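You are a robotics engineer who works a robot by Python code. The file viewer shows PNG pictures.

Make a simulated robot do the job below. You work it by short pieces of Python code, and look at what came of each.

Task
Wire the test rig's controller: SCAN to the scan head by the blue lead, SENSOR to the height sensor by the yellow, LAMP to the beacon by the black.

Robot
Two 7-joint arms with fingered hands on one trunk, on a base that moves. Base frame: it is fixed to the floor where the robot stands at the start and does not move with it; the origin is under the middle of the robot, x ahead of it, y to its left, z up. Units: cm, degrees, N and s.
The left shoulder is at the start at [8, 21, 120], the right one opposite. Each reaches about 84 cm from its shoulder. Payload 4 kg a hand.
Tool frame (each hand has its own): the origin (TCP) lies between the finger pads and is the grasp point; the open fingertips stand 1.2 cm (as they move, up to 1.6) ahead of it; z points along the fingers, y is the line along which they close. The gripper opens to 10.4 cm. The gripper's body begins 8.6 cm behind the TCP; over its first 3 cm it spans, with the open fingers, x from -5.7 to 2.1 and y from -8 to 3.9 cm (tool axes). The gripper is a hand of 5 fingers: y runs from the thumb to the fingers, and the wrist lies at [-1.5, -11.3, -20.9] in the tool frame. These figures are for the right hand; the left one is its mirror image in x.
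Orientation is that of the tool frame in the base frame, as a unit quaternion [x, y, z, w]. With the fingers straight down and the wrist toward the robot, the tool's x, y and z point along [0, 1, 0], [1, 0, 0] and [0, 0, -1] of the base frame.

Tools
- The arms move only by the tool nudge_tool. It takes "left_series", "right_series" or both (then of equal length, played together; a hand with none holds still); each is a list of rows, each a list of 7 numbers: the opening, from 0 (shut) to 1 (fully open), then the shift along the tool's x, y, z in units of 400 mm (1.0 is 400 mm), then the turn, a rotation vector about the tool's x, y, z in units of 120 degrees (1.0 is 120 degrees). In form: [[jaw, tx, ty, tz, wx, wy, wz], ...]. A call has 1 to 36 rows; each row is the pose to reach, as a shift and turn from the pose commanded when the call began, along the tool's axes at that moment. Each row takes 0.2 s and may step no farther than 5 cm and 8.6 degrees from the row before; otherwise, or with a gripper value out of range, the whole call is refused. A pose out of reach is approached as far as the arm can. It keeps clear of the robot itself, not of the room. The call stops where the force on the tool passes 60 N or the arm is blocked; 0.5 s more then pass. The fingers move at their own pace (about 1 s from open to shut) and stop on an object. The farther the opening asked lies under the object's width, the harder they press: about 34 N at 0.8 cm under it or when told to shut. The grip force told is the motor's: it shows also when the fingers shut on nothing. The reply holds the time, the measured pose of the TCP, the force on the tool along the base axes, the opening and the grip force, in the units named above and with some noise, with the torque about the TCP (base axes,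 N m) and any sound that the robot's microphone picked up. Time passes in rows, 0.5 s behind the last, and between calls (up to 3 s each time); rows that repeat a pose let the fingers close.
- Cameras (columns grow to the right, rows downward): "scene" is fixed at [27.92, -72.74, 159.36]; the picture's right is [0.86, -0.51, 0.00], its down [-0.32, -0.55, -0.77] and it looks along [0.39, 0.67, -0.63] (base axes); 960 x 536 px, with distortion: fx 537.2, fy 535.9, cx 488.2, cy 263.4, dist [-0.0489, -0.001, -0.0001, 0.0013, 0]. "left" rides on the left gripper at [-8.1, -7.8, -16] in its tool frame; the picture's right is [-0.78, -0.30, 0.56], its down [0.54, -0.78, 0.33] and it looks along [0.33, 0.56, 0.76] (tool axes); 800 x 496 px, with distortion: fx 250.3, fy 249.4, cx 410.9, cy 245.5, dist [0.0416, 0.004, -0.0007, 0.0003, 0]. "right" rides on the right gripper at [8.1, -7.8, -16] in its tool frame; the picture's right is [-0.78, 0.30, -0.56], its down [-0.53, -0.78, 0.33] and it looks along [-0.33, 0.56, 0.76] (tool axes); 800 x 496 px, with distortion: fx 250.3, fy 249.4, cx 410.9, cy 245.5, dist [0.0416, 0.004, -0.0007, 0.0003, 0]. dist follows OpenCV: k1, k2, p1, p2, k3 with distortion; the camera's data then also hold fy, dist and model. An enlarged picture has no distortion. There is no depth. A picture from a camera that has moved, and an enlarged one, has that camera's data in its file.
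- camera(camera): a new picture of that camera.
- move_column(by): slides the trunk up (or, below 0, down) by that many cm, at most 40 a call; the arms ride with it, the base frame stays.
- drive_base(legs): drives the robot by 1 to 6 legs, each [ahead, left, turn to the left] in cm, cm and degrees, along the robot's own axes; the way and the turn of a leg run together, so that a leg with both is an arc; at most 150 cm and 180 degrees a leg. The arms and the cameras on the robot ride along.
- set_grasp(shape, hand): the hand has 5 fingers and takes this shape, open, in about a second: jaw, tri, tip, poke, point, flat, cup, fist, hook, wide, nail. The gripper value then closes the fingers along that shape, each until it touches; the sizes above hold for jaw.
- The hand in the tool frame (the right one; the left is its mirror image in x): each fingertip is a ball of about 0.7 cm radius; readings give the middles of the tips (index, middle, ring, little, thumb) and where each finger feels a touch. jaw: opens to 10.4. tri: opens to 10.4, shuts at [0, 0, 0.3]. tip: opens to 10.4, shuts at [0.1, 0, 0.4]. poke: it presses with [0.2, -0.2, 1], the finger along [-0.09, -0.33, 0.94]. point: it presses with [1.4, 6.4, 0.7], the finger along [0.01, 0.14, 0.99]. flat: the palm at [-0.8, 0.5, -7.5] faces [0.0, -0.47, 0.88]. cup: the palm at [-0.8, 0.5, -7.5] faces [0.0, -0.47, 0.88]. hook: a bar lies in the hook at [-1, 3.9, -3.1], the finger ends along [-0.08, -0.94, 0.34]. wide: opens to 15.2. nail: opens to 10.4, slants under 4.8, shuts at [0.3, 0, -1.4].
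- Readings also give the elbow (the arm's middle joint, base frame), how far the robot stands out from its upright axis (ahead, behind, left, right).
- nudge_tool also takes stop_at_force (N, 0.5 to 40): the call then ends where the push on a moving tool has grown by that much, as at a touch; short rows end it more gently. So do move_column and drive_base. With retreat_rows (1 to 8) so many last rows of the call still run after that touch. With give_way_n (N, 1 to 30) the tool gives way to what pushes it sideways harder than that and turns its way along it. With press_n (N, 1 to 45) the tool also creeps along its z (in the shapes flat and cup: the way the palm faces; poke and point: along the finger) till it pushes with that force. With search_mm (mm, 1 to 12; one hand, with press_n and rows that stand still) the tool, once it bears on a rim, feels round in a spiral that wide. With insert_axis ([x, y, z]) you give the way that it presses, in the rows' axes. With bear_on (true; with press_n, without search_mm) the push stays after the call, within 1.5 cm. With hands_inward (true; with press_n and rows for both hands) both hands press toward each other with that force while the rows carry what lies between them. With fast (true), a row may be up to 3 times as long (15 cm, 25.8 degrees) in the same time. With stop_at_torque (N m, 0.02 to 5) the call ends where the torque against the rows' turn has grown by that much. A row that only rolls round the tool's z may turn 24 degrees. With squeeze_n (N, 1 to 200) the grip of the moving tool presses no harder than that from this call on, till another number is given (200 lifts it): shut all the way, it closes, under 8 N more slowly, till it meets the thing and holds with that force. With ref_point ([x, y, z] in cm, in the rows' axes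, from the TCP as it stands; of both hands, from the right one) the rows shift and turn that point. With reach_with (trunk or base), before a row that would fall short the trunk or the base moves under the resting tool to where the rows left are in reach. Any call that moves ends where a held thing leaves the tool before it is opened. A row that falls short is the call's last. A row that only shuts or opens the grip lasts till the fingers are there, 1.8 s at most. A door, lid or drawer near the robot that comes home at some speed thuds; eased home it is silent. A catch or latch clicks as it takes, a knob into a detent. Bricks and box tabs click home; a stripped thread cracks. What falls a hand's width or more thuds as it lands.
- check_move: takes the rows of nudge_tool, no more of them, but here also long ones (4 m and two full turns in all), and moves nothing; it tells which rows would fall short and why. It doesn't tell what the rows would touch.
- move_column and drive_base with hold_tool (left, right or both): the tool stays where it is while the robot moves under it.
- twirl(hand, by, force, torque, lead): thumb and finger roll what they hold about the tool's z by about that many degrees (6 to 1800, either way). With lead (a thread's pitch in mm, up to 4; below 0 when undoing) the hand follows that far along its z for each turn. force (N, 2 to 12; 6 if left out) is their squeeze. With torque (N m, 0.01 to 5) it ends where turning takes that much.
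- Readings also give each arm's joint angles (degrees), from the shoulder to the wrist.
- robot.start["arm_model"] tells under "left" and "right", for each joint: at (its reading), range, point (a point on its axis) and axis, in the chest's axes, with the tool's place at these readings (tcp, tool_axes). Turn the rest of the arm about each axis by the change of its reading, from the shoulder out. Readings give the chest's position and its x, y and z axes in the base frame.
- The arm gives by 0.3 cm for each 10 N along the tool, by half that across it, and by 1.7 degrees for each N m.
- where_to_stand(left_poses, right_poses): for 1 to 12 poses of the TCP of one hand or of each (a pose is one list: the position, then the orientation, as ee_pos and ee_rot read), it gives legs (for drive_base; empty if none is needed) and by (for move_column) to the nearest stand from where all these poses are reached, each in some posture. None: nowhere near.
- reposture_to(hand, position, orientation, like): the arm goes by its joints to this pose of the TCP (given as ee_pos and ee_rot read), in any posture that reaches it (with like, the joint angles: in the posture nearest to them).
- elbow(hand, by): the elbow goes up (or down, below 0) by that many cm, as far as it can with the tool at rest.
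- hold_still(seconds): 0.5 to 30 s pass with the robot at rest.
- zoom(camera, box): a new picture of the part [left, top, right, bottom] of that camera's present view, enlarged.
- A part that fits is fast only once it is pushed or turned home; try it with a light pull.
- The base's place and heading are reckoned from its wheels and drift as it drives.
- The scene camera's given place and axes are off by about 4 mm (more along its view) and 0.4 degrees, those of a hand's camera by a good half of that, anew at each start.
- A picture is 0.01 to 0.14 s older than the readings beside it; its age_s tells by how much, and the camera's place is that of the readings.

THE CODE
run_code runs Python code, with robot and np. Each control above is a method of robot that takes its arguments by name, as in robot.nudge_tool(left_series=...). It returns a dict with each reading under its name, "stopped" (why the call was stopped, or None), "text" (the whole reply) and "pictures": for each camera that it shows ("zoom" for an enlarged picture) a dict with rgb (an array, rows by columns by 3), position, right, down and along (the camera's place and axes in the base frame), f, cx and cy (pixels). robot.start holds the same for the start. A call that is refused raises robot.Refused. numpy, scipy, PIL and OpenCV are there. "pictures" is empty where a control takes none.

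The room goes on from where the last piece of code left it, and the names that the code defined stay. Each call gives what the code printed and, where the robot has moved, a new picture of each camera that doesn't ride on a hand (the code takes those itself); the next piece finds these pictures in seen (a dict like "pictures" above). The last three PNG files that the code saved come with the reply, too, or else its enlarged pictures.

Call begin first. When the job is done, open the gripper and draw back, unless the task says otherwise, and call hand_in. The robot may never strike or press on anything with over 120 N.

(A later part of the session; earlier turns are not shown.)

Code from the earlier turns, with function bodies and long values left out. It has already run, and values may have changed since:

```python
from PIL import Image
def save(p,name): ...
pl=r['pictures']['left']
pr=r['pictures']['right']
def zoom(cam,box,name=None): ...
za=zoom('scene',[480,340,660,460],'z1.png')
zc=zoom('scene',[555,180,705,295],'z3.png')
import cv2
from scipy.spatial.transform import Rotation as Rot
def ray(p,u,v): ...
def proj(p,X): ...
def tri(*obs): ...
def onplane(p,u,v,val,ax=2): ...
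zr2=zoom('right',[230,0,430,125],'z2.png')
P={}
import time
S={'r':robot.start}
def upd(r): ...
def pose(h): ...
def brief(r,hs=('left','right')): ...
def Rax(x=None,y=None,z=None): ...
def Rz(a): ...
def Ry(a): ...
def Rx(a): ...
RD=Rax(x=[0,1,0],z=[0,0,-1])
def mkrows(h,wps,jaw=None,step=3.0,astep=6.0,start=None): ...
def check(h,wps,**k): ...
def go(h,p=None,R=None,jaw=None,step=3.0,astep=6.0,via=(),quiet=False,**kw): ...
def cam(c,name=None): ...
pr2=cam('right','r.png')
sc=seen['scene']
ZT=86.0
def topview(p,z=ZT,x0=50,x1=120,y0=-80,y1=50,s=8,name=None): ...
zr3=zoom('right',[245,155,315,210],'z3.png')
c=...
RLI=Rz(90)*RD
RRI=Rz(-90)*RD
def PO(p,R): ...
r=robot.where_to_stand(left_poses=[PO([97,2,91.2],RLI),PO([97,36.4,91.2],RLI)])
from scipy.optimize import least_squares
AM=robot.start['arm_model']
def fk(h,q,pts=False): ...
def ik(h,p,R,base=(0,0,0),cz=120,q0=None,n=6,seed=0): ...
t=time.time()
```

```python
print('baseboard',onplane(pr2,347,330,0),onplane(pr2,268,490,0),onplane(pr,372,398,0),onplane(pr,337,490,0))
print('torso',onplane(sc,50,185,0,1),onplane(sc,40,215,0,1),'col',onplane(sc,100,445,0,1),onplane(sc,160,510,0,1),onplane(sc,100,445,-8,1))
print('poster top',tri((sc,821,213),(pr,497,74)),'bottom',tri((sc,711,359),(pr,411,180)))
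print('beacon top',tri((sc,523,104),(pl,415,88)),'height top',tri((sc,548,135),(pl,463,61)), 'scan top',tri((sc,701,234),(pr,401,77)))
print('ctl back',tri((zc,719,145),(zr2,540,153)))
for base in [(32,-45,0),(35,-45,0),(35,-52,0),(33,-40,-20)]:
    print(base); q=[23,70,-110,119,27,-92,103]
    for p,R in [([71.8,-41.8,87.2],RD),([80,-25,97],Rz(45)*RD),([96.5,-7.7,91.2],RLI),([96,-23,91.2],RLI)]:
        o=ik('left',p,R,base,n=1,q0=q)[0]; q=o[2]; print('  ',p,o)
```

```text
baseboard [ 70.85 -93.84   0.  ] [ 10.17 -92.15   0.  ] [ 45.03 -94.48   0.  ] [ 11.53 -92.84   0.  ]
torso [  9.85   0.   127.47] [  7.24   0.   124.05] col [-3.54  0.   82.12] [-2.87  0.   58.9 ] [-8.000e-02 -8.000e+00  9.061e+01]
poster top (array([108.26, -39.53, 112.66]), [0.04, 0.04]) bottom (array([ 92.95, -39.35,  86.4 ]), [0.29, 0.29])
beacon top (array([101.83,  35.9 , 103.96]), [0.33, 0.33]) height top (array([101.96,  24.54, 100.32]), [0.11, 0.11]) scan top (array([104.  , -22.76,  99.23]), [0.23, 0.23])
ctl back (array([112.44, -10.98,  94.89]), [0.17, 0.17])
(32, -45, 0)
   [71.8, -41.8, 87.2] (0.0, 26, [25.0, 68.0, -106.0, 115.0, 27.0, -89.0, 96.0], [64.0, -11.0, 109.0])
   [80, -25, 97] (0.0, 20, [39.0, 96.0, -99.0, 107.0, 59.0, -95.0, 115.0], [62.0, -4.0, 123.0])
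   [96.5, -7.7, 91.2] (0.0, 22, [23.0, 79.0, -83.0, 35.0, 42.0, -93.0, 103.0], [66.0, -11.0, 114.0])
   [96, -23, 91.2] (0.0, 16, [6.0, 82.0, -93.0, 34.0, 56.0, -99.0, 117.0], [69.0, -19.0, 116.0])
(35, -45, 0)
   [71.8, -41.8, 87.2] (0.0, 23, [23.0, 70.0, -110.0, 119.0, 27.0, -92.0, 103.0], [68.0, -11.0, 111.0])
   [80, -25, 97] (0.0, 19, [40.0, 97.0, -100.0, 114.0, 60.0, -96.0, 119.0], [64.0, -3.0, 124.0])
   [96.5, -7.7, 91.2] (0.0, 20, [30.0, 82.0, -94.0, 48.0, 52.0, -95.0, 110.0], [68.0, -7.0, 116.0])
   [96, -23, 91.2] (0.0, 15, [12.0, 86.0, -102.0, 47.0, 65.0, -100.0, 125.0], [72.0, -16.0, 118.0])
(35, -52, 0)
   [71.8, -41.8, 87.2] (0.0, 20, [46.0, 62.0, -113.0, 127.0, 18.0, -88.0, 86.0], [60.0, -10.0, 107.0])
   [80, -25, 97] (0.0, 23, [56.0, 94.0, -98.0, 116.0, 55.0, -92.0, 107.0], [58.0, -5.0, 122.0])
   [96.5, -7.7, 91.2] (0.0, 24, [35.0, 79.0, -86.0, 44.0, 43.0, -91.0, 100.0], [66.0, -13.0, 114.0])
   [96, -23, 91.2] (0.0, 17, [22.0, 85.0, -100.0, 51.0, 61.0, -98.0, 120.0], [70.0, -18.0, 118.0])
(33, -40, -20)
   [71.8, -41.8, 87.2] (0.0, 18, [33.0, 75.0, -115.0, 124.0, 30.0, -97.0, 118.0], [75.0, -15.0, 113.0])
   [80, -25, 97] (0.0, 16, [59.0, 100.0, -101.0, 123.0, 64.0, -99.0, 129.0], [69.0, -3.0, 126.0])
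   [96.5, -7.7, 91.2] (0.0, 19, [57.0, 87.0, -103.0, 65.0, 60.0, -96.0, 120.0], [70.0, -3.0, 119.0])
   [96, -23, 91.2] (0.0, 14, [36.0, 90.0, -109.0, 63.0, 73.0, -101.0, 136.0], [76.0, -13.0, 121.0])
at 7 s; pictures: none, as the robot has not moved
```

```python
for q in ([0,0,0,2,0,0,0],[53,15,-30,30,60,-30,17],[53,15,-50,40,60,-20,17],[60,12,-60,20,60,-10,17],[80,15,-70,25,60,-20,17]):
    t,Rt,ps=fk('right',q,True); print(q,t.round(0),'elbow',ps[3].round(0),'wrist',ps[5].round(0),'cam',(t+Rt@np.array([8.1,-7.8,-16])).round(0)); print(Rt.T.round(2).tolist())
print(S['r']['right_joint angles'],S['r']['right_elbow'])
for base in [(32,-35,0),(34,-38,0),(34,-38,10)]:
    print(base); q=[23,70,-110,119,27,-92,103]
    for p,R in [([71.8,-41.8,87.2],RD),([71.8,-41.8,100],RD),([80,-25,97],Rz(45)*RD),([96.5,-7.7,91.2],RLI),([96,-23,91.2],RLI)]:
        o=ik('left',p,R,base,n=1,q0=q)[0]; q=o[2]; print('  ',p,o)
```

```text
[0, 0, 0, 2, 0, 0, 0] [  6. -20. -84.] elbow [  6. -21. -30.] wrist [  9. -21. -60.] cam [  9. -11. -66.]
[[0.0, 1.0, 0.0], [0.82, -0.0, -0.57], [-0.57, 0.0, -0.82]]
[53, 15, -30, 30, 60, -30, 17] [ 43. -31. -69.] elbow [ 11. -26. -29.] wrist [ 30. -38. -50.] cam [ 41. -37. -50.]
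[[0.86, -0.02, 0.51], [0.34, -0.71, -0.61], [0.38, 0.7, -0.6]]
[53, 15, -50, 40, 60, -20, 17] [ 49. -26. -65.] elbow [ 10. -27. -29.] wrist [ 34. -32. -47.] cam [ 45. -29. -46.]
[[0.72, 0.32, 0.61], [0.62, -0.69, -0.37], [0.31, 0.65, -0.7]]
[60, 12, -60, 20, 60, -10, 17] [ 33. -28. -77.] elbow [  9. -26. -30.] wrist [ 24. -31. -55.] cam [ 35. -29. -58.]
[[0.9, 0.28, 0.34], [0.42, -0.78, -0.47], [0.13, 0.56, -0.82]]
[80, 15, -70, 25, 60, -20, 17] [ 31. -33. -75.] elbow [  7. -28. -29.] wrist [ 23. -37. -53.] cam [ 34. -36. -56.]
[[0.93, 0.16, 0.33], [0.32, -0.78, -0.53], [0.17, 0.6, -0.78]]
[68.3, 94.0, -40.5, 43.9, 72.6, -93.3, -27.9] [17.95, -49.52, 119.52]
(32, -35, 0)
   [71.8, -41.8, 87.2] (0.0, 25, [1.0, 74.0, -102.0, 100.0, 36.0, -90.0, 105.0], [69.0, -12.0, 112.0])
   [71.8, -41.8, 100] (0.0, 21, [1.0, 97.0, -93.0, 105.0, 60.0, -94.0, 104.0], [69.0, -12.0, 124.0])
   [80, -25, 97] (0.0, 17, [18.0, 98.0, -102.0, 99.0, 67.0, -98.0, 125.0], [67.0, -3.0, 125.0])
   [96.5, -7.7, 91.2] (0.0, 18, [12.0, 82.0, -91.0, 35.0, 52.0, -97.0, 113.0], [68.0, -6.0, 116.0])
   [96, -23, 91.2] (0.0, 13, [-13.0, 80.0, -76.0, 15.0, 41.0, -101.0, 116.0], [69.0, -19.0, 115.0])
(34, -38, 0)
   [71.8, -41.8, 87.2] (0.0, 23, [6.0, 74.0, -106.0, 108.0, 35.0, -92.0, 109.0], [70.0, -12.0, 113.0])
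   [71.8, -41.8, 100] (0.0, 20, [5.0, 98.0, -93.0, 113.0, 61.0, -95.0, 107.0], [71.0, -12.0, 124.0])
   [80, -25, 97] (0.0, 17, [25.0, 99.0, -102.0, 106.0, 66.0, -98.0, 126.0], [68.0, -3.0, 125.0])
   [96.5, -7.7, 91.2] (0.0, 18, [20.0, 83.0, -96.0, 45.0, 56.0, -97.0, 115.0], [69.0, -5.0, 117.0])
   [96, -23, 91.2] (0.0, 13, [-1.0, 84.0, -98.0, 35.0, 64.0, -102.0, 125.0], [72.0, -16.0, 117.0])
(34, -38, 10)
   [71.8, -41.8, 87.2] (0.0, 26, [-4.0, 72.0, -101.0, 101.0, 33.0, -89.0, 100.0], [66.0, -11.0, 111.0])
   [71.8, -41.8, 100] (0.0, 22, [-4.0, 96.0, -92.0, 106.0, 58.0, -93.0, 100.0], [67.0, -11.0, 123.0])
   [80, -25, 97] (0.0, 18, [12.0, 97.0, -101.0, 97.0, 64.0, -97.0, 120.0], [65.0, -3.0, 124.0])
   [96.5, -7.7, 91.2] (0.0, 20, [-0.0, 80.0, -80.0, 25.0, 41.0, -95.0, 106.0], [67.0, -9.0, 114.0])
   [96, -23, 91.2] (0.03, 0, [-28.0, 81.0, -24.0, 2.0, -11.0, -95.0, 109.0], [66.0, -24.0, 114.0])
at 7 s; pictures: none, as the robot has not moved
```

```python
qh=[85,11,-85,14,0,0,0]
t,Rt,ps=fk('right',qh,True); print(t,ps[3],ps[5],t+Rt@np.array([8.1,-7.8,-16]), Rt.T.round(2))
r=go('right',[30,-55,100],RD)
print(r['right_joint angles'],r['right_elbow'])
try:
    r=upd(robot.reposture_to(hand='right',position=[float(x) for x in t+np.array([0.2,0.05,120])],orientation=[float(x) for x in Rot.from_matrix(Rt).as_quat()],like=qh)); print(r['text'])
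except robot.Refused as e: print('refused',e)
```

```text
[ 18.73362649 -35.17476435 -80.88404077] [  6.28745205 -26.73186162 -29.46541   ] [ 16.01682253 -32.15797717 -57.38527363] [ 17.48629805 -23.85007561 -64.98868938] [[ 0.    0.98 -0.19]
 [ 0.93 -0.07 -0.37]
 [-0.37 -0.18 -0.91]]
t=9.6 stopped=None
 right p=[30.03, -54.65, 99.96] q=[0.707, 0.708, 0.0, 0.001] F=[-1.0, -0.4, 0.3] M=[0.01, -0.01, 0.02] w=1.49 g=0.1
[103.6, 53.3, -42.4, 97.0, 69.5, -100.6, -29.8] [1.23, -43.12, 100.09]
time: 13.1
left_ee_pos: [49.18, 44.79, 120.63]
left_ee_rot: [0.707, 0.707, -0.001, 0.0]
left_wrist_force: [-0.3, 0.7, 0.1]
left_moment: [0.05, -0.02, 0.03]
left_width: 1.46
left_gripper_force: 0.0
left_shape: tri
left_fingertips: [[-0.84, 1.39, 0.49], [0.94, 1.4, 0.38], [2.5, -0.62, -5.5], [3.61, -0.81, -6.19], [0.0, -1.53, 0.31]]
left_joint angles: [70.7, 95.7, -45.9, 75.3, 81.0, -97.2, 3.2]
left_elbow: [16.52, 49.78, 120.6]
right_ee_pos: [18.93, -35.25, 39.17]
right_ee_rot: [0.704, 0.678, -0.202, -0.068]
right_wrist_force: [-0.5, 0.0, 0.6]
right_moment: [-0.04, 0.01, 0.02]
right_width: 1.49
right_gripper_force: 0.1
right_shape: tip
right_fingertips: [[0.07, 1.39, 0.45], [-0.91, -0.33, -4.67], [-2.55, -0.68, -5.49], [-3.64, -0.81, -6.23], [-0.02, -1.5, 0.39]]
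right_joint angles: [104.9, 11.3, -103.2, 22.1, 5.0, -4.3, -6.3]
right_elbow: [4.47, -26.49, 89.97]
trunk travel left (down, up): [-56.6, 27.4]
robot x, y, heading: [0.2, 0.11, 0.0]
stands out: [54.7, 27.0, 55.6, 40.1]
chest position: [0.1, -0.03, 119.04]
chest axes: [[1.0, 0.0, -0.0015], [0.0, 1.0, -0.0007], [0.0015, 0.0007, 1.0]]
at 13 s; pictures: scene
```

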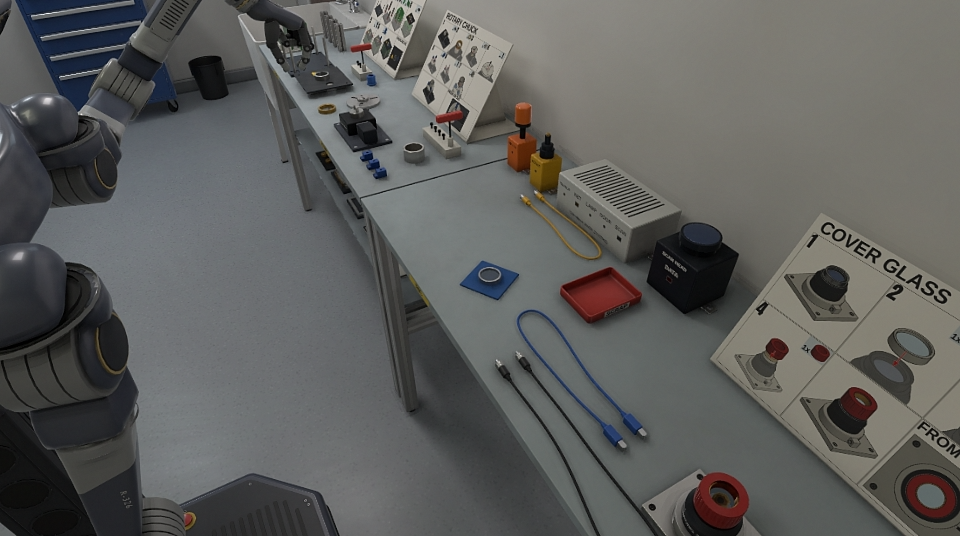

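```python
sc0=seen['scene']
r=upd(robot.drive_base(legs=[[0,-39,0],[22,0,0]])); print(r['text'])
pl2=cam('left','l.png')
```

```text
time: 17.4
left_ee_pos: [70.38, 7.1, 120.73]
left_ee_rot: [0.707, 0.707, -0.001, 0.0]
left_wrist_force: [-0.1, 0.5, -0.1]
left_moment: [0.03, -0.01, 0.01]
left_width: 1.46
left_gripper_force: 0.0
left_shape: tri
left_fingertips: [[-0.84, 1.39, 0.49], [0.94, 1.4, 0.38], [2.5, -0.62, -5.5], [3.61, -0.81, -6.19], [0.0, -1.53, 0.31]]
left_joint angles: [70.7, 95.7, -45.8, 75.3, 81.0, -97.2, 3.2]
left_elbow: [37.62, 12.22, 120.3]
right_ee_pos: [40.08, -72.75, 39.08]
right_ee_rot: [0.704, 0.677, -0.201, -0.069]
right_wrist_force: [-0.1, 0.1, -0.2]
right_moment: [-0.03, 0.01, 0.03]
right_width: 1.49
right_gripper_force: 0.1
right_shape: tip
right_fingertips: [[0.07, 1.39, 0.45], [-0.91, -0.33, -4.67], [-2.55, -0.68, -5.49], [-3.64, -0.81, -6.23], [-0.02, -1.5, 0.39]]
right_joint angles: [104.7, 11.2, -102.9, 21.9, 4.9, -4.2, -6.3]
right_elbow: [25.96, -64.09, 89.99]
trunk travel left (down, up): [-56.6, 27.4]
robot x, y, heading: [21.01, -37.38, -0.2]
stands out: [54.6, 27.0, 55.6, 40.0]
chest position: [21.33, -37.47, 119.13]
chest axes: [[1.0, -0.0005, -0.0014], [0.0005, 1.0, -0.0007], [0.0014, 0.0007, 1.0]]
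at 17 s; pictures: scene, l.png
```

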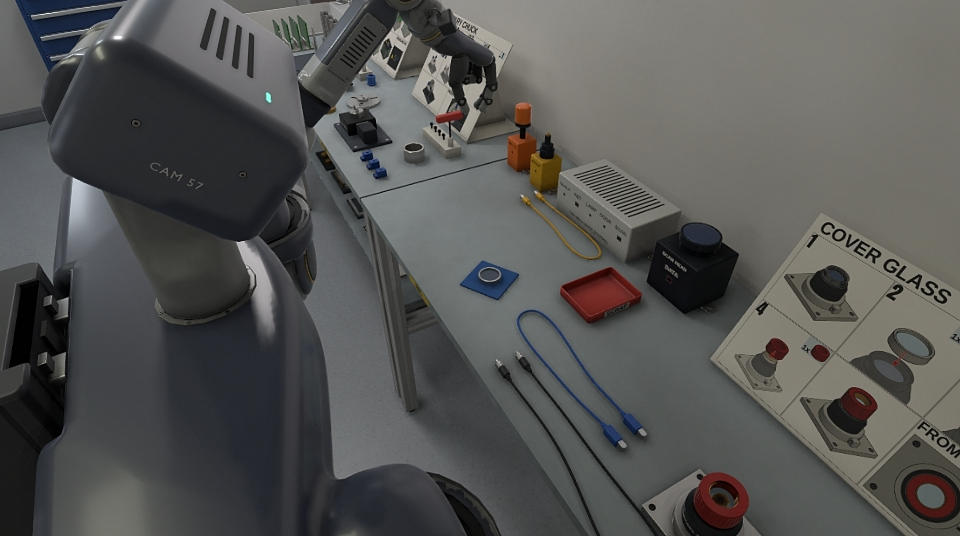

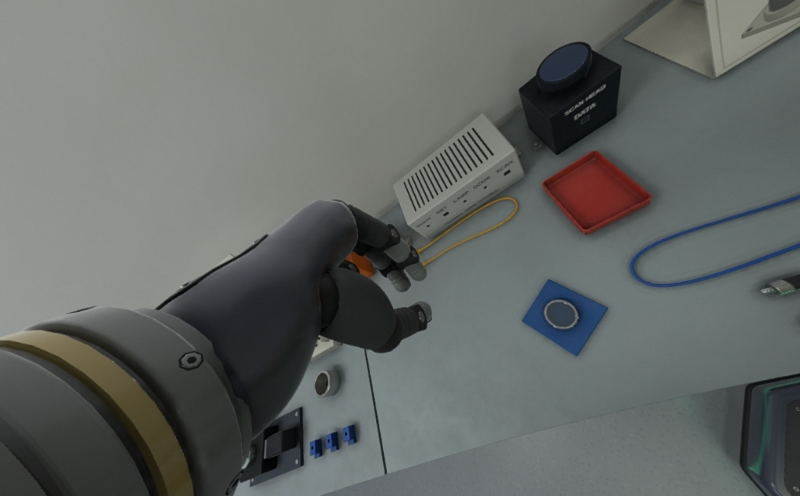

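```python
r=upd(robot.drive_base(legs=[[13,0,0]])); brief(r); print(r['robot x, y, heading'],r['chest position'])
check('left',[([75,-20,108],RD),([71.8,-41.8,102],RD),([71.8,-41.8,87.2],RD),([71.8,-41.8,95],RD),([80,-25,97],Rz(45)*RD),([88,-8,93],RLI),([96.5,-7.7,91.2],RLI),([96,-23,91.2],RLI)],step=12,astep=20)
```

```text
t=19.4 stopped=None
 left p=[83.37, 6.99, 120.65] q=[0.707, 0.707, -0.001, 0.0] F=[0.1, 0.1, 0.1] M=[-0.02, 0.0, 0.0] w=1.46 g=0.0
 right p=[52.81, -72.78, 39.14] q=[0.705, 0.677, -0.201, -0.069] F=[0.6, 0.0, -0.4] M=[-0.02, 0.04, 0.05] w=1.49 g=0.1
[34.17, -37.78, -0.1] [34.09, -37.57, 119.17]
every row is in reach
left fingertips at the last pose, as now bent (base frame): [[96.8, -21.6, 90.8], [95.0, -21.6, 90.8], [93.4, -23.7, 96.7], [92.3, -23.8, 97.4], [95.9, -24.6, 90.9]]
at 19 s; pictures: scene
```

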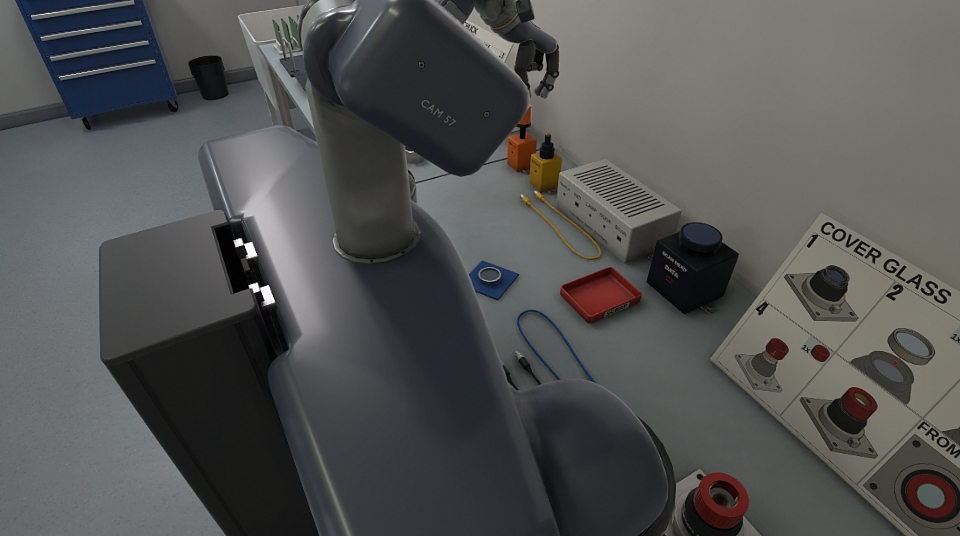

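```python
from scipy import ndimage as ndi
SOCK={k:P[k][0].copy() for k in ['beacon','height','sensor','net','lamp','door','scan','data']}
def zoomat(c,X,name=None,base=None,mag=6):
    b=base if base is not None else cam(c)
    u,v=proj(b,X); H,W=b['rgb'].shape[:2]
    if not(5<u<W-5 and 5<v<H-5) or (np.array(X)-b['position'])@b['along']<=0: return None
    w,h=W/mag/2,H/mag/2
    u=np.clip(u,w,W-w); v=np.clip(v,h,H-h)
    return zoom(c,[int(round(u-w)),int(round(v-h)),int(round(u+w)),int(round(v+h))],name)
def rectify(p,C,e1,e2,half=(1.6,1.6),s=50):
    a=np.arange(-half[0]*s,half[0]*s+1)/s; b=np.arange(-half[1]*s,half[1]*s+1)/s
    A,B=np.meshgrid(a,b); D=np.array(C)+A[...,None]*np.array(e1)+B[...,None]*np.array(e2)-np.array(p['position'])
    x=(D@p['right'])/(D@p['along']); y=(D@p['down'])/(D@p['along'])
    if p.get('dist') is not None:
        k1,k2,p1,p2,k3=p['dist']; r2=x*x+y*y; k=1+k1*r2+k2*r2*r2
        x,y=x*k+2*p1*x*y+p2*(r2+2*x*x), y*k+p1*(r2+2*y*y)+2*p2*x*y
    u=x*p['f']+p['cx']; v=y*p.get('fy',p['f'])+p['cy']
    return cv2.remap(np.asarray(p['rgb']).astype(np.uint8),u.astype(np.float32),v.astype(np.float32),cv2.INTER_LINEAR)
E1=np.array([0,-1.,0]); E2=np.array([0,0,-1.])
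def findsock(p,C,kind=None):
    s=50; im=rectify(p,C,E1,E2,s=s); f=cv2.GaussianBlur(im.astype(np.float32),(0,0),1.0)
    bg=np.median(f.reshape(-1,3),0); d=np.linalg.norm(f-bg,axis=2)
    n=im.shape[0]//2; core=d[n-45:n+45,n-45:n+45]
    th=0.45*np.percentile(core,97 if kind=='data' else 93)
    m=ndi.binary_fill_holes(ndi.binary_closing(d>th,iterations=2)); m=ndi.binary_opening(m,iterations=4)
    lab,N=ndi.label(m); best=None
    for i in range(1,N+1):
        yy,xx=np.nonzero(lab==i)
        if len(xx)<350 or len(xx)>5000: continue
        dd=np.hypot(xx.mean()-n,yy.mean()-n)
        if best is None or dd<best[0]: best=(dd,xx.mean(),yy.mean(),(xx.max()-xx.min()+1)/s,(yy.max()-yy.min()+1)/s,i)
    vis=np.clip(im.astype(float)*(110/max(bg.mean(),35)),0,255).astype(np.uint8)
    if best is None: return None,vis,None
    cs,_=cv2.findContours((lab==best[5]).astype(np.uint8),cv2.RETR_EXTERNAL,cv2.CHAIN_APPROX_NONE); cv2.drawContours(vis,cs,-1,(0,255,0),1)
    X=np.array(C)+E1*(best[1]-n)/s+E2*(best[2]-n)/s
    return X,vis,best[3:5]
def meta(p): return {k:(np.array(v) if k in('position','right','down','along') else v) for k,v in p.items() if k!='rgb'}
OBS=[]
def survey(c,names,tag):
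    b=cam(c); tiles=[]
    for k in names:
        z=zoomat(c,SOCK[k],base=b)
        if z is None: tiles.append(np.zeros((161,161,3),np.uint8)); continue
        X,vis,sz=findsock(z,SOCK[k],k); cv2.putText(vis,k,(2,12),0,0.45,(255,255,0),1); tiles.append(vis)
        if X is not None:
            OBS.append(dict(cam=c,tag=tag,name=k,p=meta(z),uv=proj(z,X))); print(tag,k,X.round(2),sz)
    return np.hstack(tiles)
T=[]
T.append(survey('scene',['sensor','net','lamp','door','scan','data'],'scene'))
r=go('left',[80,-2,103],RD); robot.hold_still(seconds=0.5)
T.append(survey('left',['sensor','net','lamp','door','scan','data'],'a'))
Image.fromarray(np.vstack(T)).save('t.png'); cam('left','l.png');
```

```text
scene sensor [98.7  12.14 91.13] (np.float64(0.68), np.float64(0.7))
scene net [98.53  7.07 91.14] (np.float64(1.32), np.float64(0.98))
scene lamp [98.37  2.02 91.17] (np.float64(0.68), np.float64(0.7))
scene door [98.56 -2.7  90.85] (np.float64(0.7), np.float64(0.7))
scene scan [98.42 -7.76 90.84] (np.float64(1.34), np.float64(0.98))
scene data [ 97.86 -23.02  90.97] (np.float64(1.44), np.float64(1.14))
t=21.3 stopped=None
 left p=[79.89, -2.09, 102.87] q=[0.707, 0.707, -0.001, 0.0] F=[-0.7, -0.5, -0.3] M=[0.02, -0.03, 0.0] w=1.46 g=0.2
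a sensor [98.7  12.37 92.  ] (np.float64(1.42), np.float64(0.52))
a net [98.53  8.25 91.07] (np.float64(2.18), np.float64(3.14))
a door [98.56 -3.07 91.76] (np.float64(0.84), np.float64(0.94))
a scan [98.42 -7.3  91.74] (np.float64(0.8), np.float64(0.86))
a data [ 97.86 -22.58  89.85] (np.float64(1.52), np.float64(1.16))
at 22 s; pictures: scene, t.png, l.png
```

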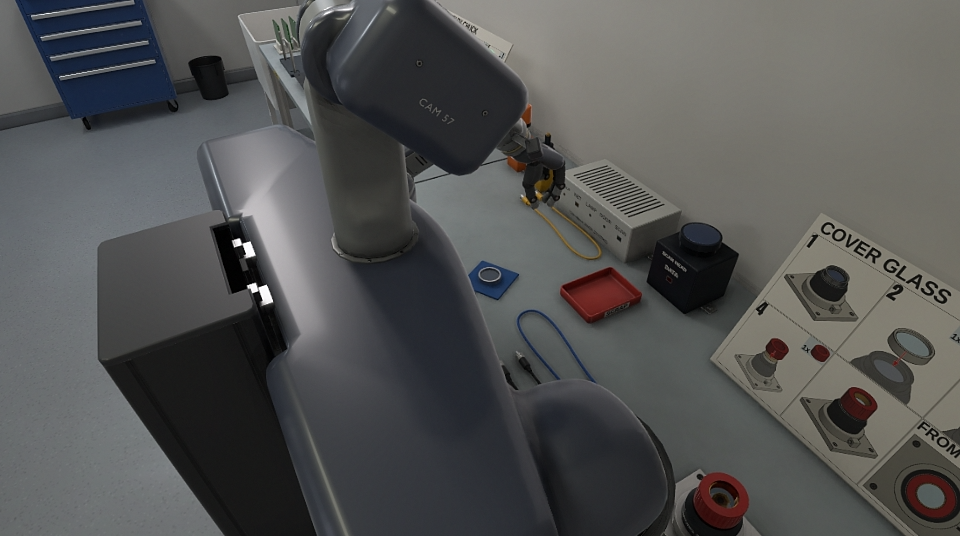

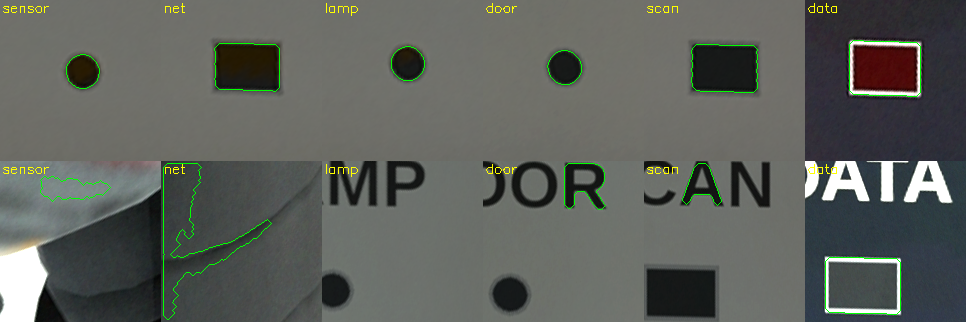

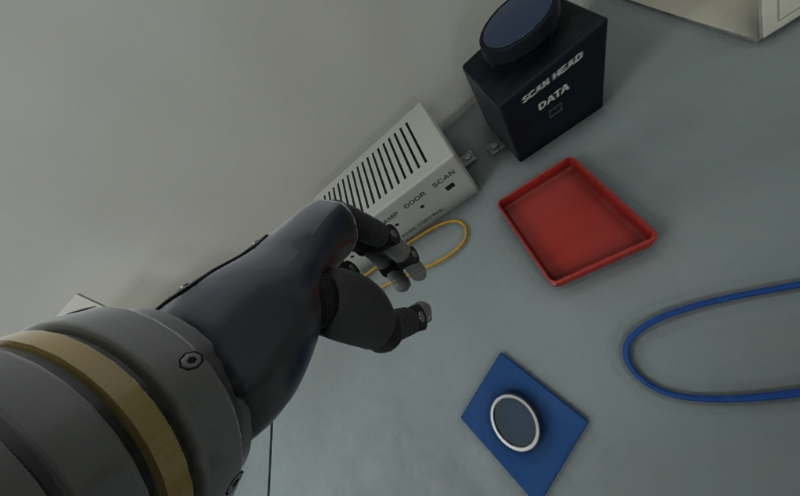

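```python
OBS=[o for o in OBS if o['tag']=='scene']
SOCK0={k:v.copy() for k,v in SOCK.items()}
for k in SOCK: SOCK[k]=SOCK0[k]+np.array([-1.0,0.7,0])
T=[]; N4=['lamp','door','scan','data']
T.append(survey('left',N4,'a'))
for tag,p,R in [('b',[84,-8,97],Rz(20)*RD),('c',[80,-18,97],Rz(50)*RD),('d',[78,-10,96],RLI)]:
    r=go('left',p,R); upd(robot.hold_still(seconds=0.5)); print(r['left_joint angles'],r['left_elbow'])
    T.append(survey('left',N4,tag))
Image.fromarray(np.vstack(T)).save('t.png'); cam('left','l.png');
```

```text
a lamp [97.37  3.   90.96] (np.float64(0.68), np.float64(0.68))
a door [97.56 -1.92 90.64] (np.float64(0.7), np.float64(0.7))
a scan [97.42 -7.01 90.69] (np.float64(1.34), np.float64(0.96))
a data [ 96.86 -22.09  90.97] (np.float64(1.46), np.float64(1.1))
t=23.2 stopped=None
 left p=[84.01, -8.0, 97.3] q=[0.575, 0.818, 0.003, 0.001] F=[-0.6, 0.4, 0.3] M=[-0.04, 0.01, 0.02] w=1.46 g=0.1
[63.2, 65.7, -73.8, 109.8, 39.6, -90.8, 52.7] [52.54, 8.38, 106.18]
b door [97.56 -1.81 90.53] (np.float64(0.7), np.float64(0.7))
b scan [97.42 -6.93 90.56] (np.float64(1.34), np.float64(0.98))
b data [ 96.86 -22.19  90.85] (np.float64(1.48), np.float64(1.12))
t=25.4 stopped=None
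 left p=[79.94, -17.78, 96.96] q=[0.339, 0.941, 0.0, 0.0] F=[-0.2, 0.1, -0.4] M=[-0.04, 0.0, 0.03] w=1.46 g=0.1
[38.3, 79.7, -85.4, 110.8, 47.5, -115.2, 112.0] [64.02, 3.02, 113.53]
c lamp [97.37  3.55 90.63] (np.float64(0.7), np.float64(0.7))
c door [97.56 -1.06 90.22] (np.float64(0.82), np.float64(0.84))
c scan [97.42 -6.31 90.26] (np.float64(1.34), np.float64(1.0))
c data [ 96.86 -21.99  90.59] (np.float64(1.46), np.float64(1.14))
t=27.8 stopped=None
 left p=[78.02, -10.06, 95.93] q=[0.002, 1.0, -0.002, -0.002] F=[-0.4, 0.3, -0.7] M=[0.01, 0.02, -0.01] w=1.46 g=0.1
[42.9, 93.1, -97.4, 101.8, 71.7, -113.4, 145.6] [62.45, 5.24, 121.23]
d lamp [97.37  3.57 90.29] (np.float64(0.7), np.float64(0.72))
d door [97.56 -1.2  89.71] (np.float64(0.86), np.float64(0.86))
d scan [97.42 -6.55 89.75] (np.float64(1.38), np.float64(1.04))
at 28 s; pictures: scene, t.png, l.png
```

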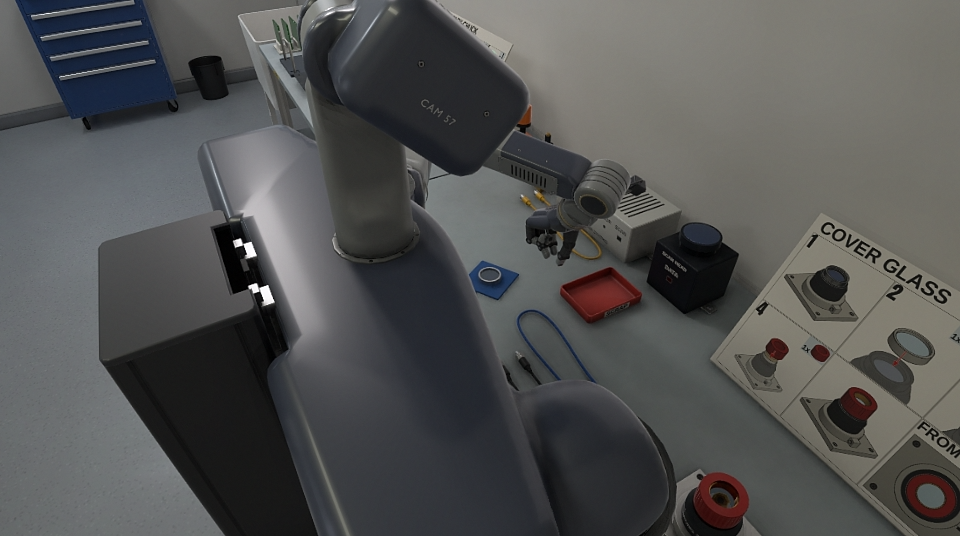

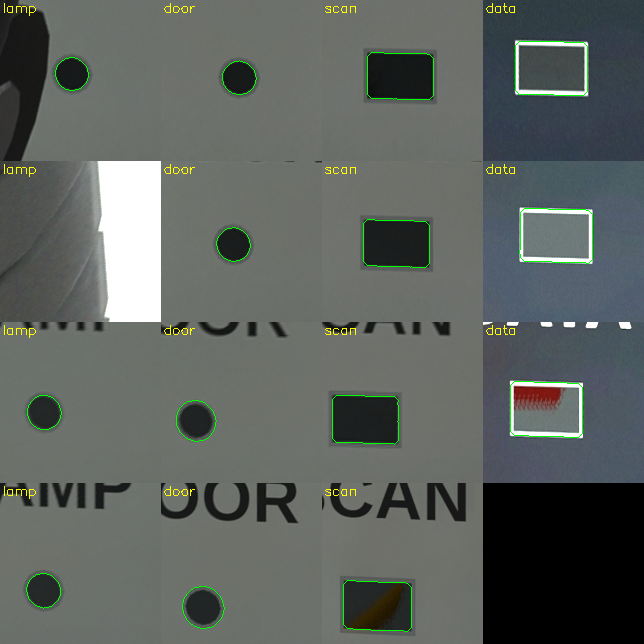

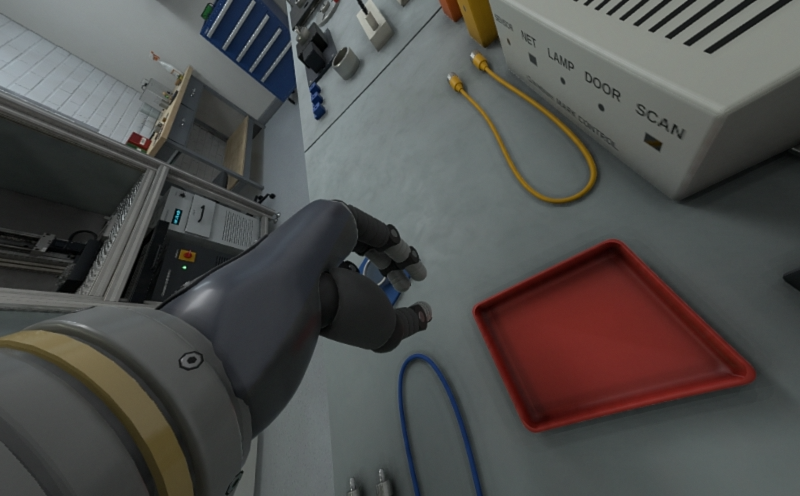

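```python
for k in SOCK: SOCK[k]=SOCK0[k]+np.array([-1.6,0.8,0.2])
T=[]
for tag,p,R in [('e',[85,-8,94],RLI),('f',[84,-24,94],RLI),('g',[80,-30,100],Rz(65)*RD)]:
    r=go('left',p,R); upd(robot.hold_still(seconds=0.5)); print(r['left_joint angles'],r['left_elbow'])
    T.append(survey('left',N4,tag))
Image.fromarray(np.vstack(T)).save('t.png'); cam('left','l.png')
def corr(p,d):
    # d: camera-frame shift (cm) and rotation (rad)
    Rc=np.column_stack([p['right'],p['down'],p['along']]); q=dict(p)
    q['position']=np.array(p['position'])+Rc@d[:3]
    R2=Rc@Rot.from_rotvec(d[3:]).as_matrix(); q['right'],q['down'],q['along']=R2.T
    return q
def bundle(obs,d0=None,sp=0.3,sr=0.3,show=True):
    names=sorted({o['name'] for o in obs}); X0=np.array([SOCK[k] if k in SOCK else EXTRA[k] for k in names]); d0=np.zeros(6) if d0 is None else d0
    def res(v):
        d=v[:6]; X=v[6:].reshape(-1,3); out=[]
        for o in obs:
            p=corr(o['p'],d); Xk=X[names.index(o['name'])]; dist=np.linalg.norm(Xk-p['position'])
            oo,dd=ray(p,*o['uv']); e=(Xk-oo)-dd*((Xk-oo)@dd); out+=list(e/(0.02+0.001*dist))
        return np.r_[out,(d[:3]-d0[:3])/sp,np.degrees(d[3:]-d0[3:])/sr]
    s=least_squares(res,np.r_[d0,X0.ravel()],loss='soft_l1'); C=np.linalg.inv(s.jac.T@s.jac); sd=np.sqrt(np.diag(C))
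    d=s.x[:6]; X=s.x[6:].reshape(-1,3)
    if show:
        print('cam',d[:3].round(2),np.degrees(d[3:]).round(2),'sd',sd[:3].round(2),np.degrees(sd[3:6]).round(2))
        for i,k in enumerate(names): print(k,X[i].round(2),sd[6+3*i:9+3*i].round(2))
        e=np.linalg.norm(s.fun[:-6].reshape(-1,3),axis=1); print([(o['tag'],o['name'],round(float(x),1)) for o,x in zip(obs,e)])
    return d,dict(zip(names,X))
EXTRA={}
dL,XS=bundle([o for o in OBS if o['cam']=='left'])
```

```text
t=29.4 stopped=None
 left p=[85.09, -8.03, 93.9] q=[-0.001, 1.0, 0.002, 0.0] F=[0.2, -0.4, -0.6] M=[-0.01, 0.01, -0.02] w=1.46 g=0.1
[35.6, 99.1, -109.5, 84.3, 76.1, -99.4, 137.7] [64.76, 2.06, 124.7]
e door [96.96 -2.04 90.45] (np.float64(0.68), np.float64(0.72))
e scan [96.82 -7.29 90.67] (np.float64(1.3), np.float64(1.06))
t=32.1 stopped=None
 left p=[84.31, -24.01, 93.87] q=[-0.001, 1.0, 0.002, 0.0] F=[-0.1, -0.4, -0.5] M=[-0.03, 0.0, 0.01] w=1.46 g=0.0
[9.9, 99.7, -112.3, 75.6, 88.2, -104.4, 152.2] [70.97, -9.71, 125.04]
f door [96.96 -1.26 90.51] (np.float64(0.68), np.float64(0.74))
f scan [96.82 -6.61 90.63] (np.float64(1.22), np.float64(1.04))
f data [ 96.26 -22.59  91.75] (np.float64(1.34), np.float64(1.16))
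t=34.1 stopped=None
 left p=[79.69, -30.09, 100.26] q=[0.217, 0.976, -0.001, 0.002] F=[0.5, 0.4, 0.5] M=[0.02, 0.0, 0.01] w=1.46 g=0.1
[7.7, 109.0, -104.9, 92.0, 87.4, -105.3, 144.3] [69.82, -11.04, 129.56]
g lamp [96.77  2.12 91.5 ] (np.float64(0.72), np.float64(0.76))
g door [96.96 -1.97 90.96] (np.float64(0.7), np.float64(0.7))
g scan [96.82 -7.09 91.02] (np.float64(1.3), np.float64(0.98))
g data [ 96.26 -22.52  91.5 ] (np.float64(1.4), np.float64(1.12))
cam [ 0.17 -0.05 -0.09] [0.   0.11 0.18] sd [0.2  0.13 0.25] [0.12 0.14 0.14]
data [ 96.64 -22.38  91.  ] [0.05 0.05 0.35]
door [97.08 -2.43 91.03] [0.06 0.08 0.35]
lamp [97.26  2.73 90.93] [0.07 0.1  0.36]
scan [96.96 -7.42 91.04] [0.05 0.07 0.35]
[('a', 'lamp', 0.1), ('a', 'door', 1.9), ('a', 'scan', 1.9), ('a', 'data', 0.9), ('b', 'door', 1.3), ('b', 'scan', 1.0), ('b', 'data', 0.9), ('c', 'lamp', 0.1), ('c', 'door', 0.3), ('c', 'scan', 0.2), ('c', 'data', 0.2), ('d', 'lamp', 0.2), ('d', 'door', 1.0), ('d', 'scan', 1.2), ('e', 'door', 3.3), ('e', 'scan', 3.7), ('f', 'door', 1.0), ('f', 'scan', 0.9), ('f', 'data', 1.0), ('g', 'lamp', 0.2), ('g', 'door', 0.4), ('g', 'scan', 0.5), ('g', 'data', 0.7)]
at 35 s; pictures: scene, t.png, l.png
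```

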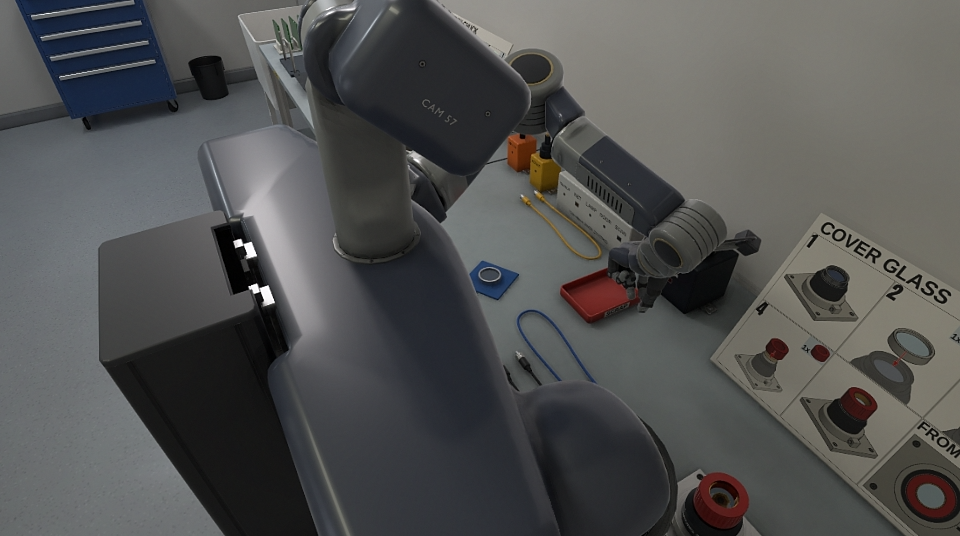

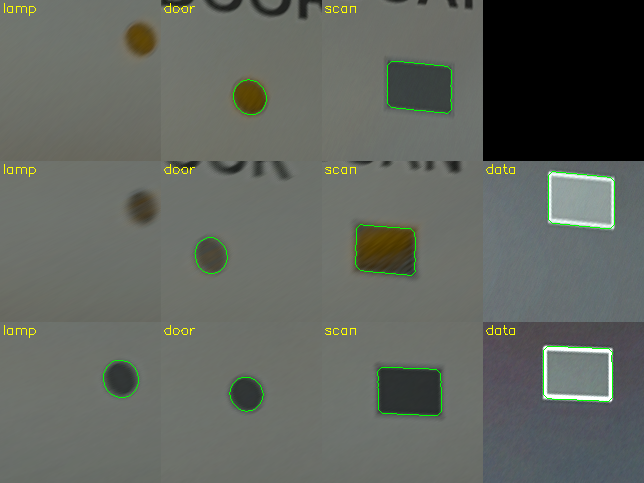

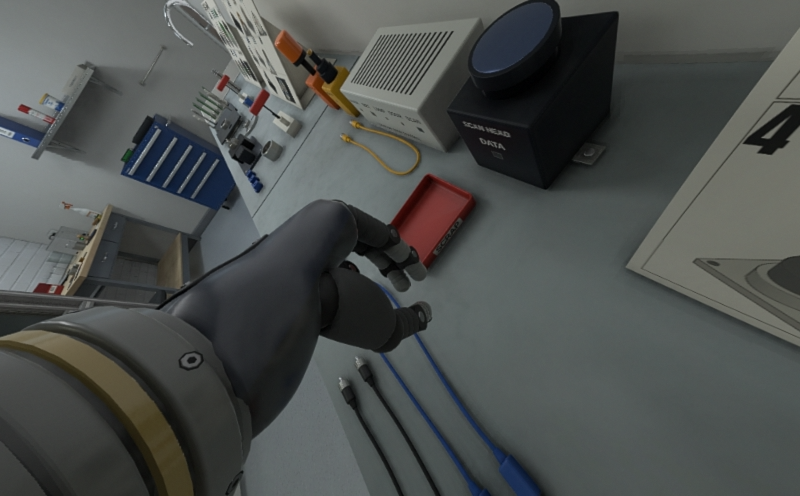

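```python
for k in XS: SOCK[k]=XS[k].copy()
r=go('left',[72,-30,97],Rz(10)*RD,jaw=0.32); upd(robot.hold_still(seconds=0.5)); print(r['left_joint angles'],r['left_elbow'])
b1=corr(zoomat('left',[68.6,-42,86.7],'z1.png',mag=4),dL)
r=go('left',[70.6,-41.5,94],RD); upd(robot.hold_still(seconds=0.5)); print(r['left_joint angles'],r['left_elbow'])
b2=corr(zoomat('left',[68.6,-42,86.7],'z2.png',mag=4),dL)
cam('left','l.png');
```

```text
t=36.9 stopped=None
 left p=[72.07, -29.95, 96.99] q=[0.644, 0.765, 0.001, -0.001] F=[-0.5, -0.2, -1.0] M=[-0.01, 0.01, 0.0] w=3.25 g=0.1
[24.4, 108.8, -102.7, 127.2, 63.2, -84.3, 117.6] [66.92, -3.35, 129.06]
t=38.9 stopped=None
 left p=[70.32, -41.46, 93.98] q=[0.705, 0.709, 0.0, 0.001] F=[0.1, 0.9, -0.4] M=[0.0, -0.02, -0.04] w=3.25 g=0.1
[-0.2, 101.4, -107.5, 114.5, 59.5, -86.5, 120.0] [71.3, -14.86, 125.48]
at 39 s; pictures: scene, z1.png, z2.png, l.png
```

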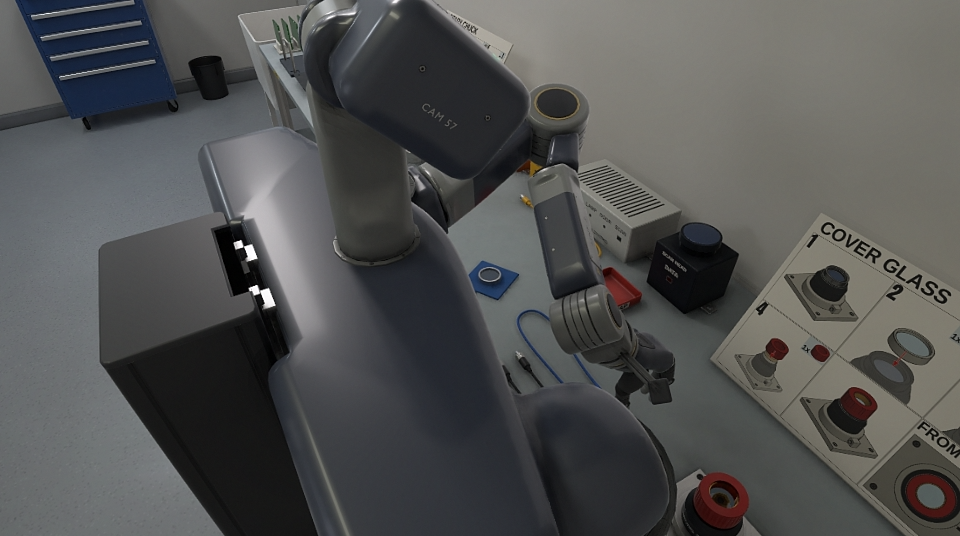

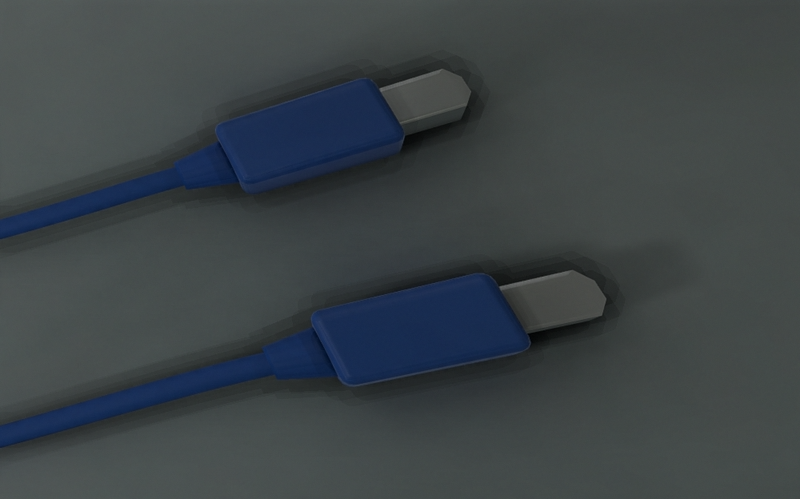

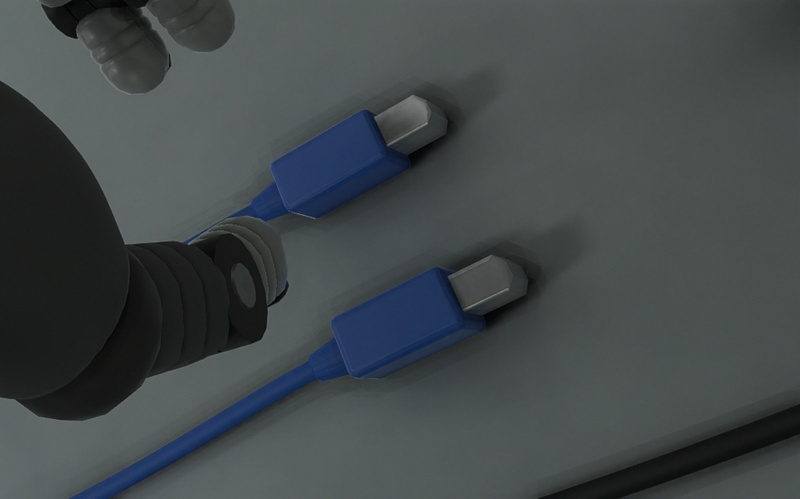

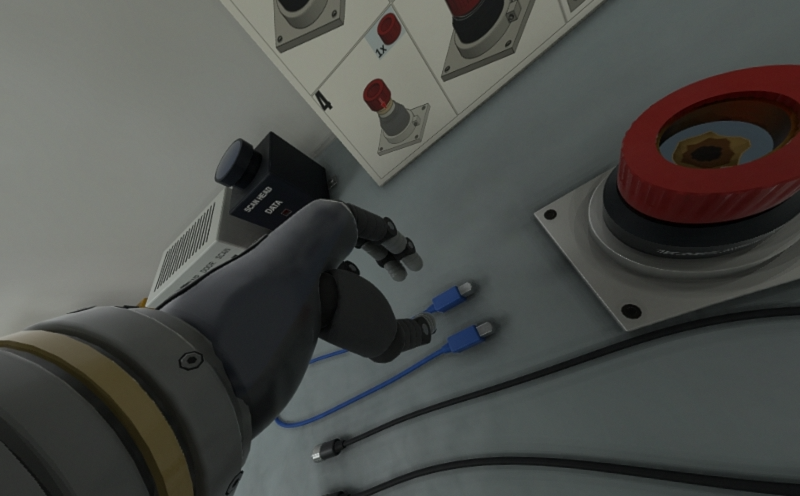

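```python
def bright(p,name,g=0.6,pts=None,crop=None,scale=1):
    im=(255*(np.asarray(p['rgb'])/255.)**g).astype(np.uint8).copy()
    if pts is not None:
        for X in pts:
            u,v=proj(p,X); cv2.drawMarker(im,(int(round(u)),int(round(v))),(255,0,0),cv2.MARKER_CROSS,9,1)
    Image.fromarray(im).save(name)
b3=corr(zoomat('left',[70.6,-42.5,86.7],mag=10),dL); bright(b3,'z1.png')
r=go('left',[60,-44,95],Rz(-10)*Ry(-20)*RD); upd(robot.hold_still(seconds=0.5)); print(r['left_joint angles'],r['left_elbow'])
b4=corr(zoomat('left',[70.6,-42.5,86.7],mag=10),dL); bright(b4,'z2.png')
cam('left','l.png');
```

```text
t=40.7 stopped=None
 left p=[60.33, -44.1, 95.18] q=[0.755, 0.632, 0.112, 0.134] F=[0.3, -0.3, -0.2] M=[-0.04, 0.02, 0.01] w=3.25 g=0.1
[-31.5, 99.7, -117.9, 124.9, 51.7, -110.9, 148.4] [67.9, -30.61, 124.88]
at 41 s; pictures: scene, z1.png, z2.png, l.png
```

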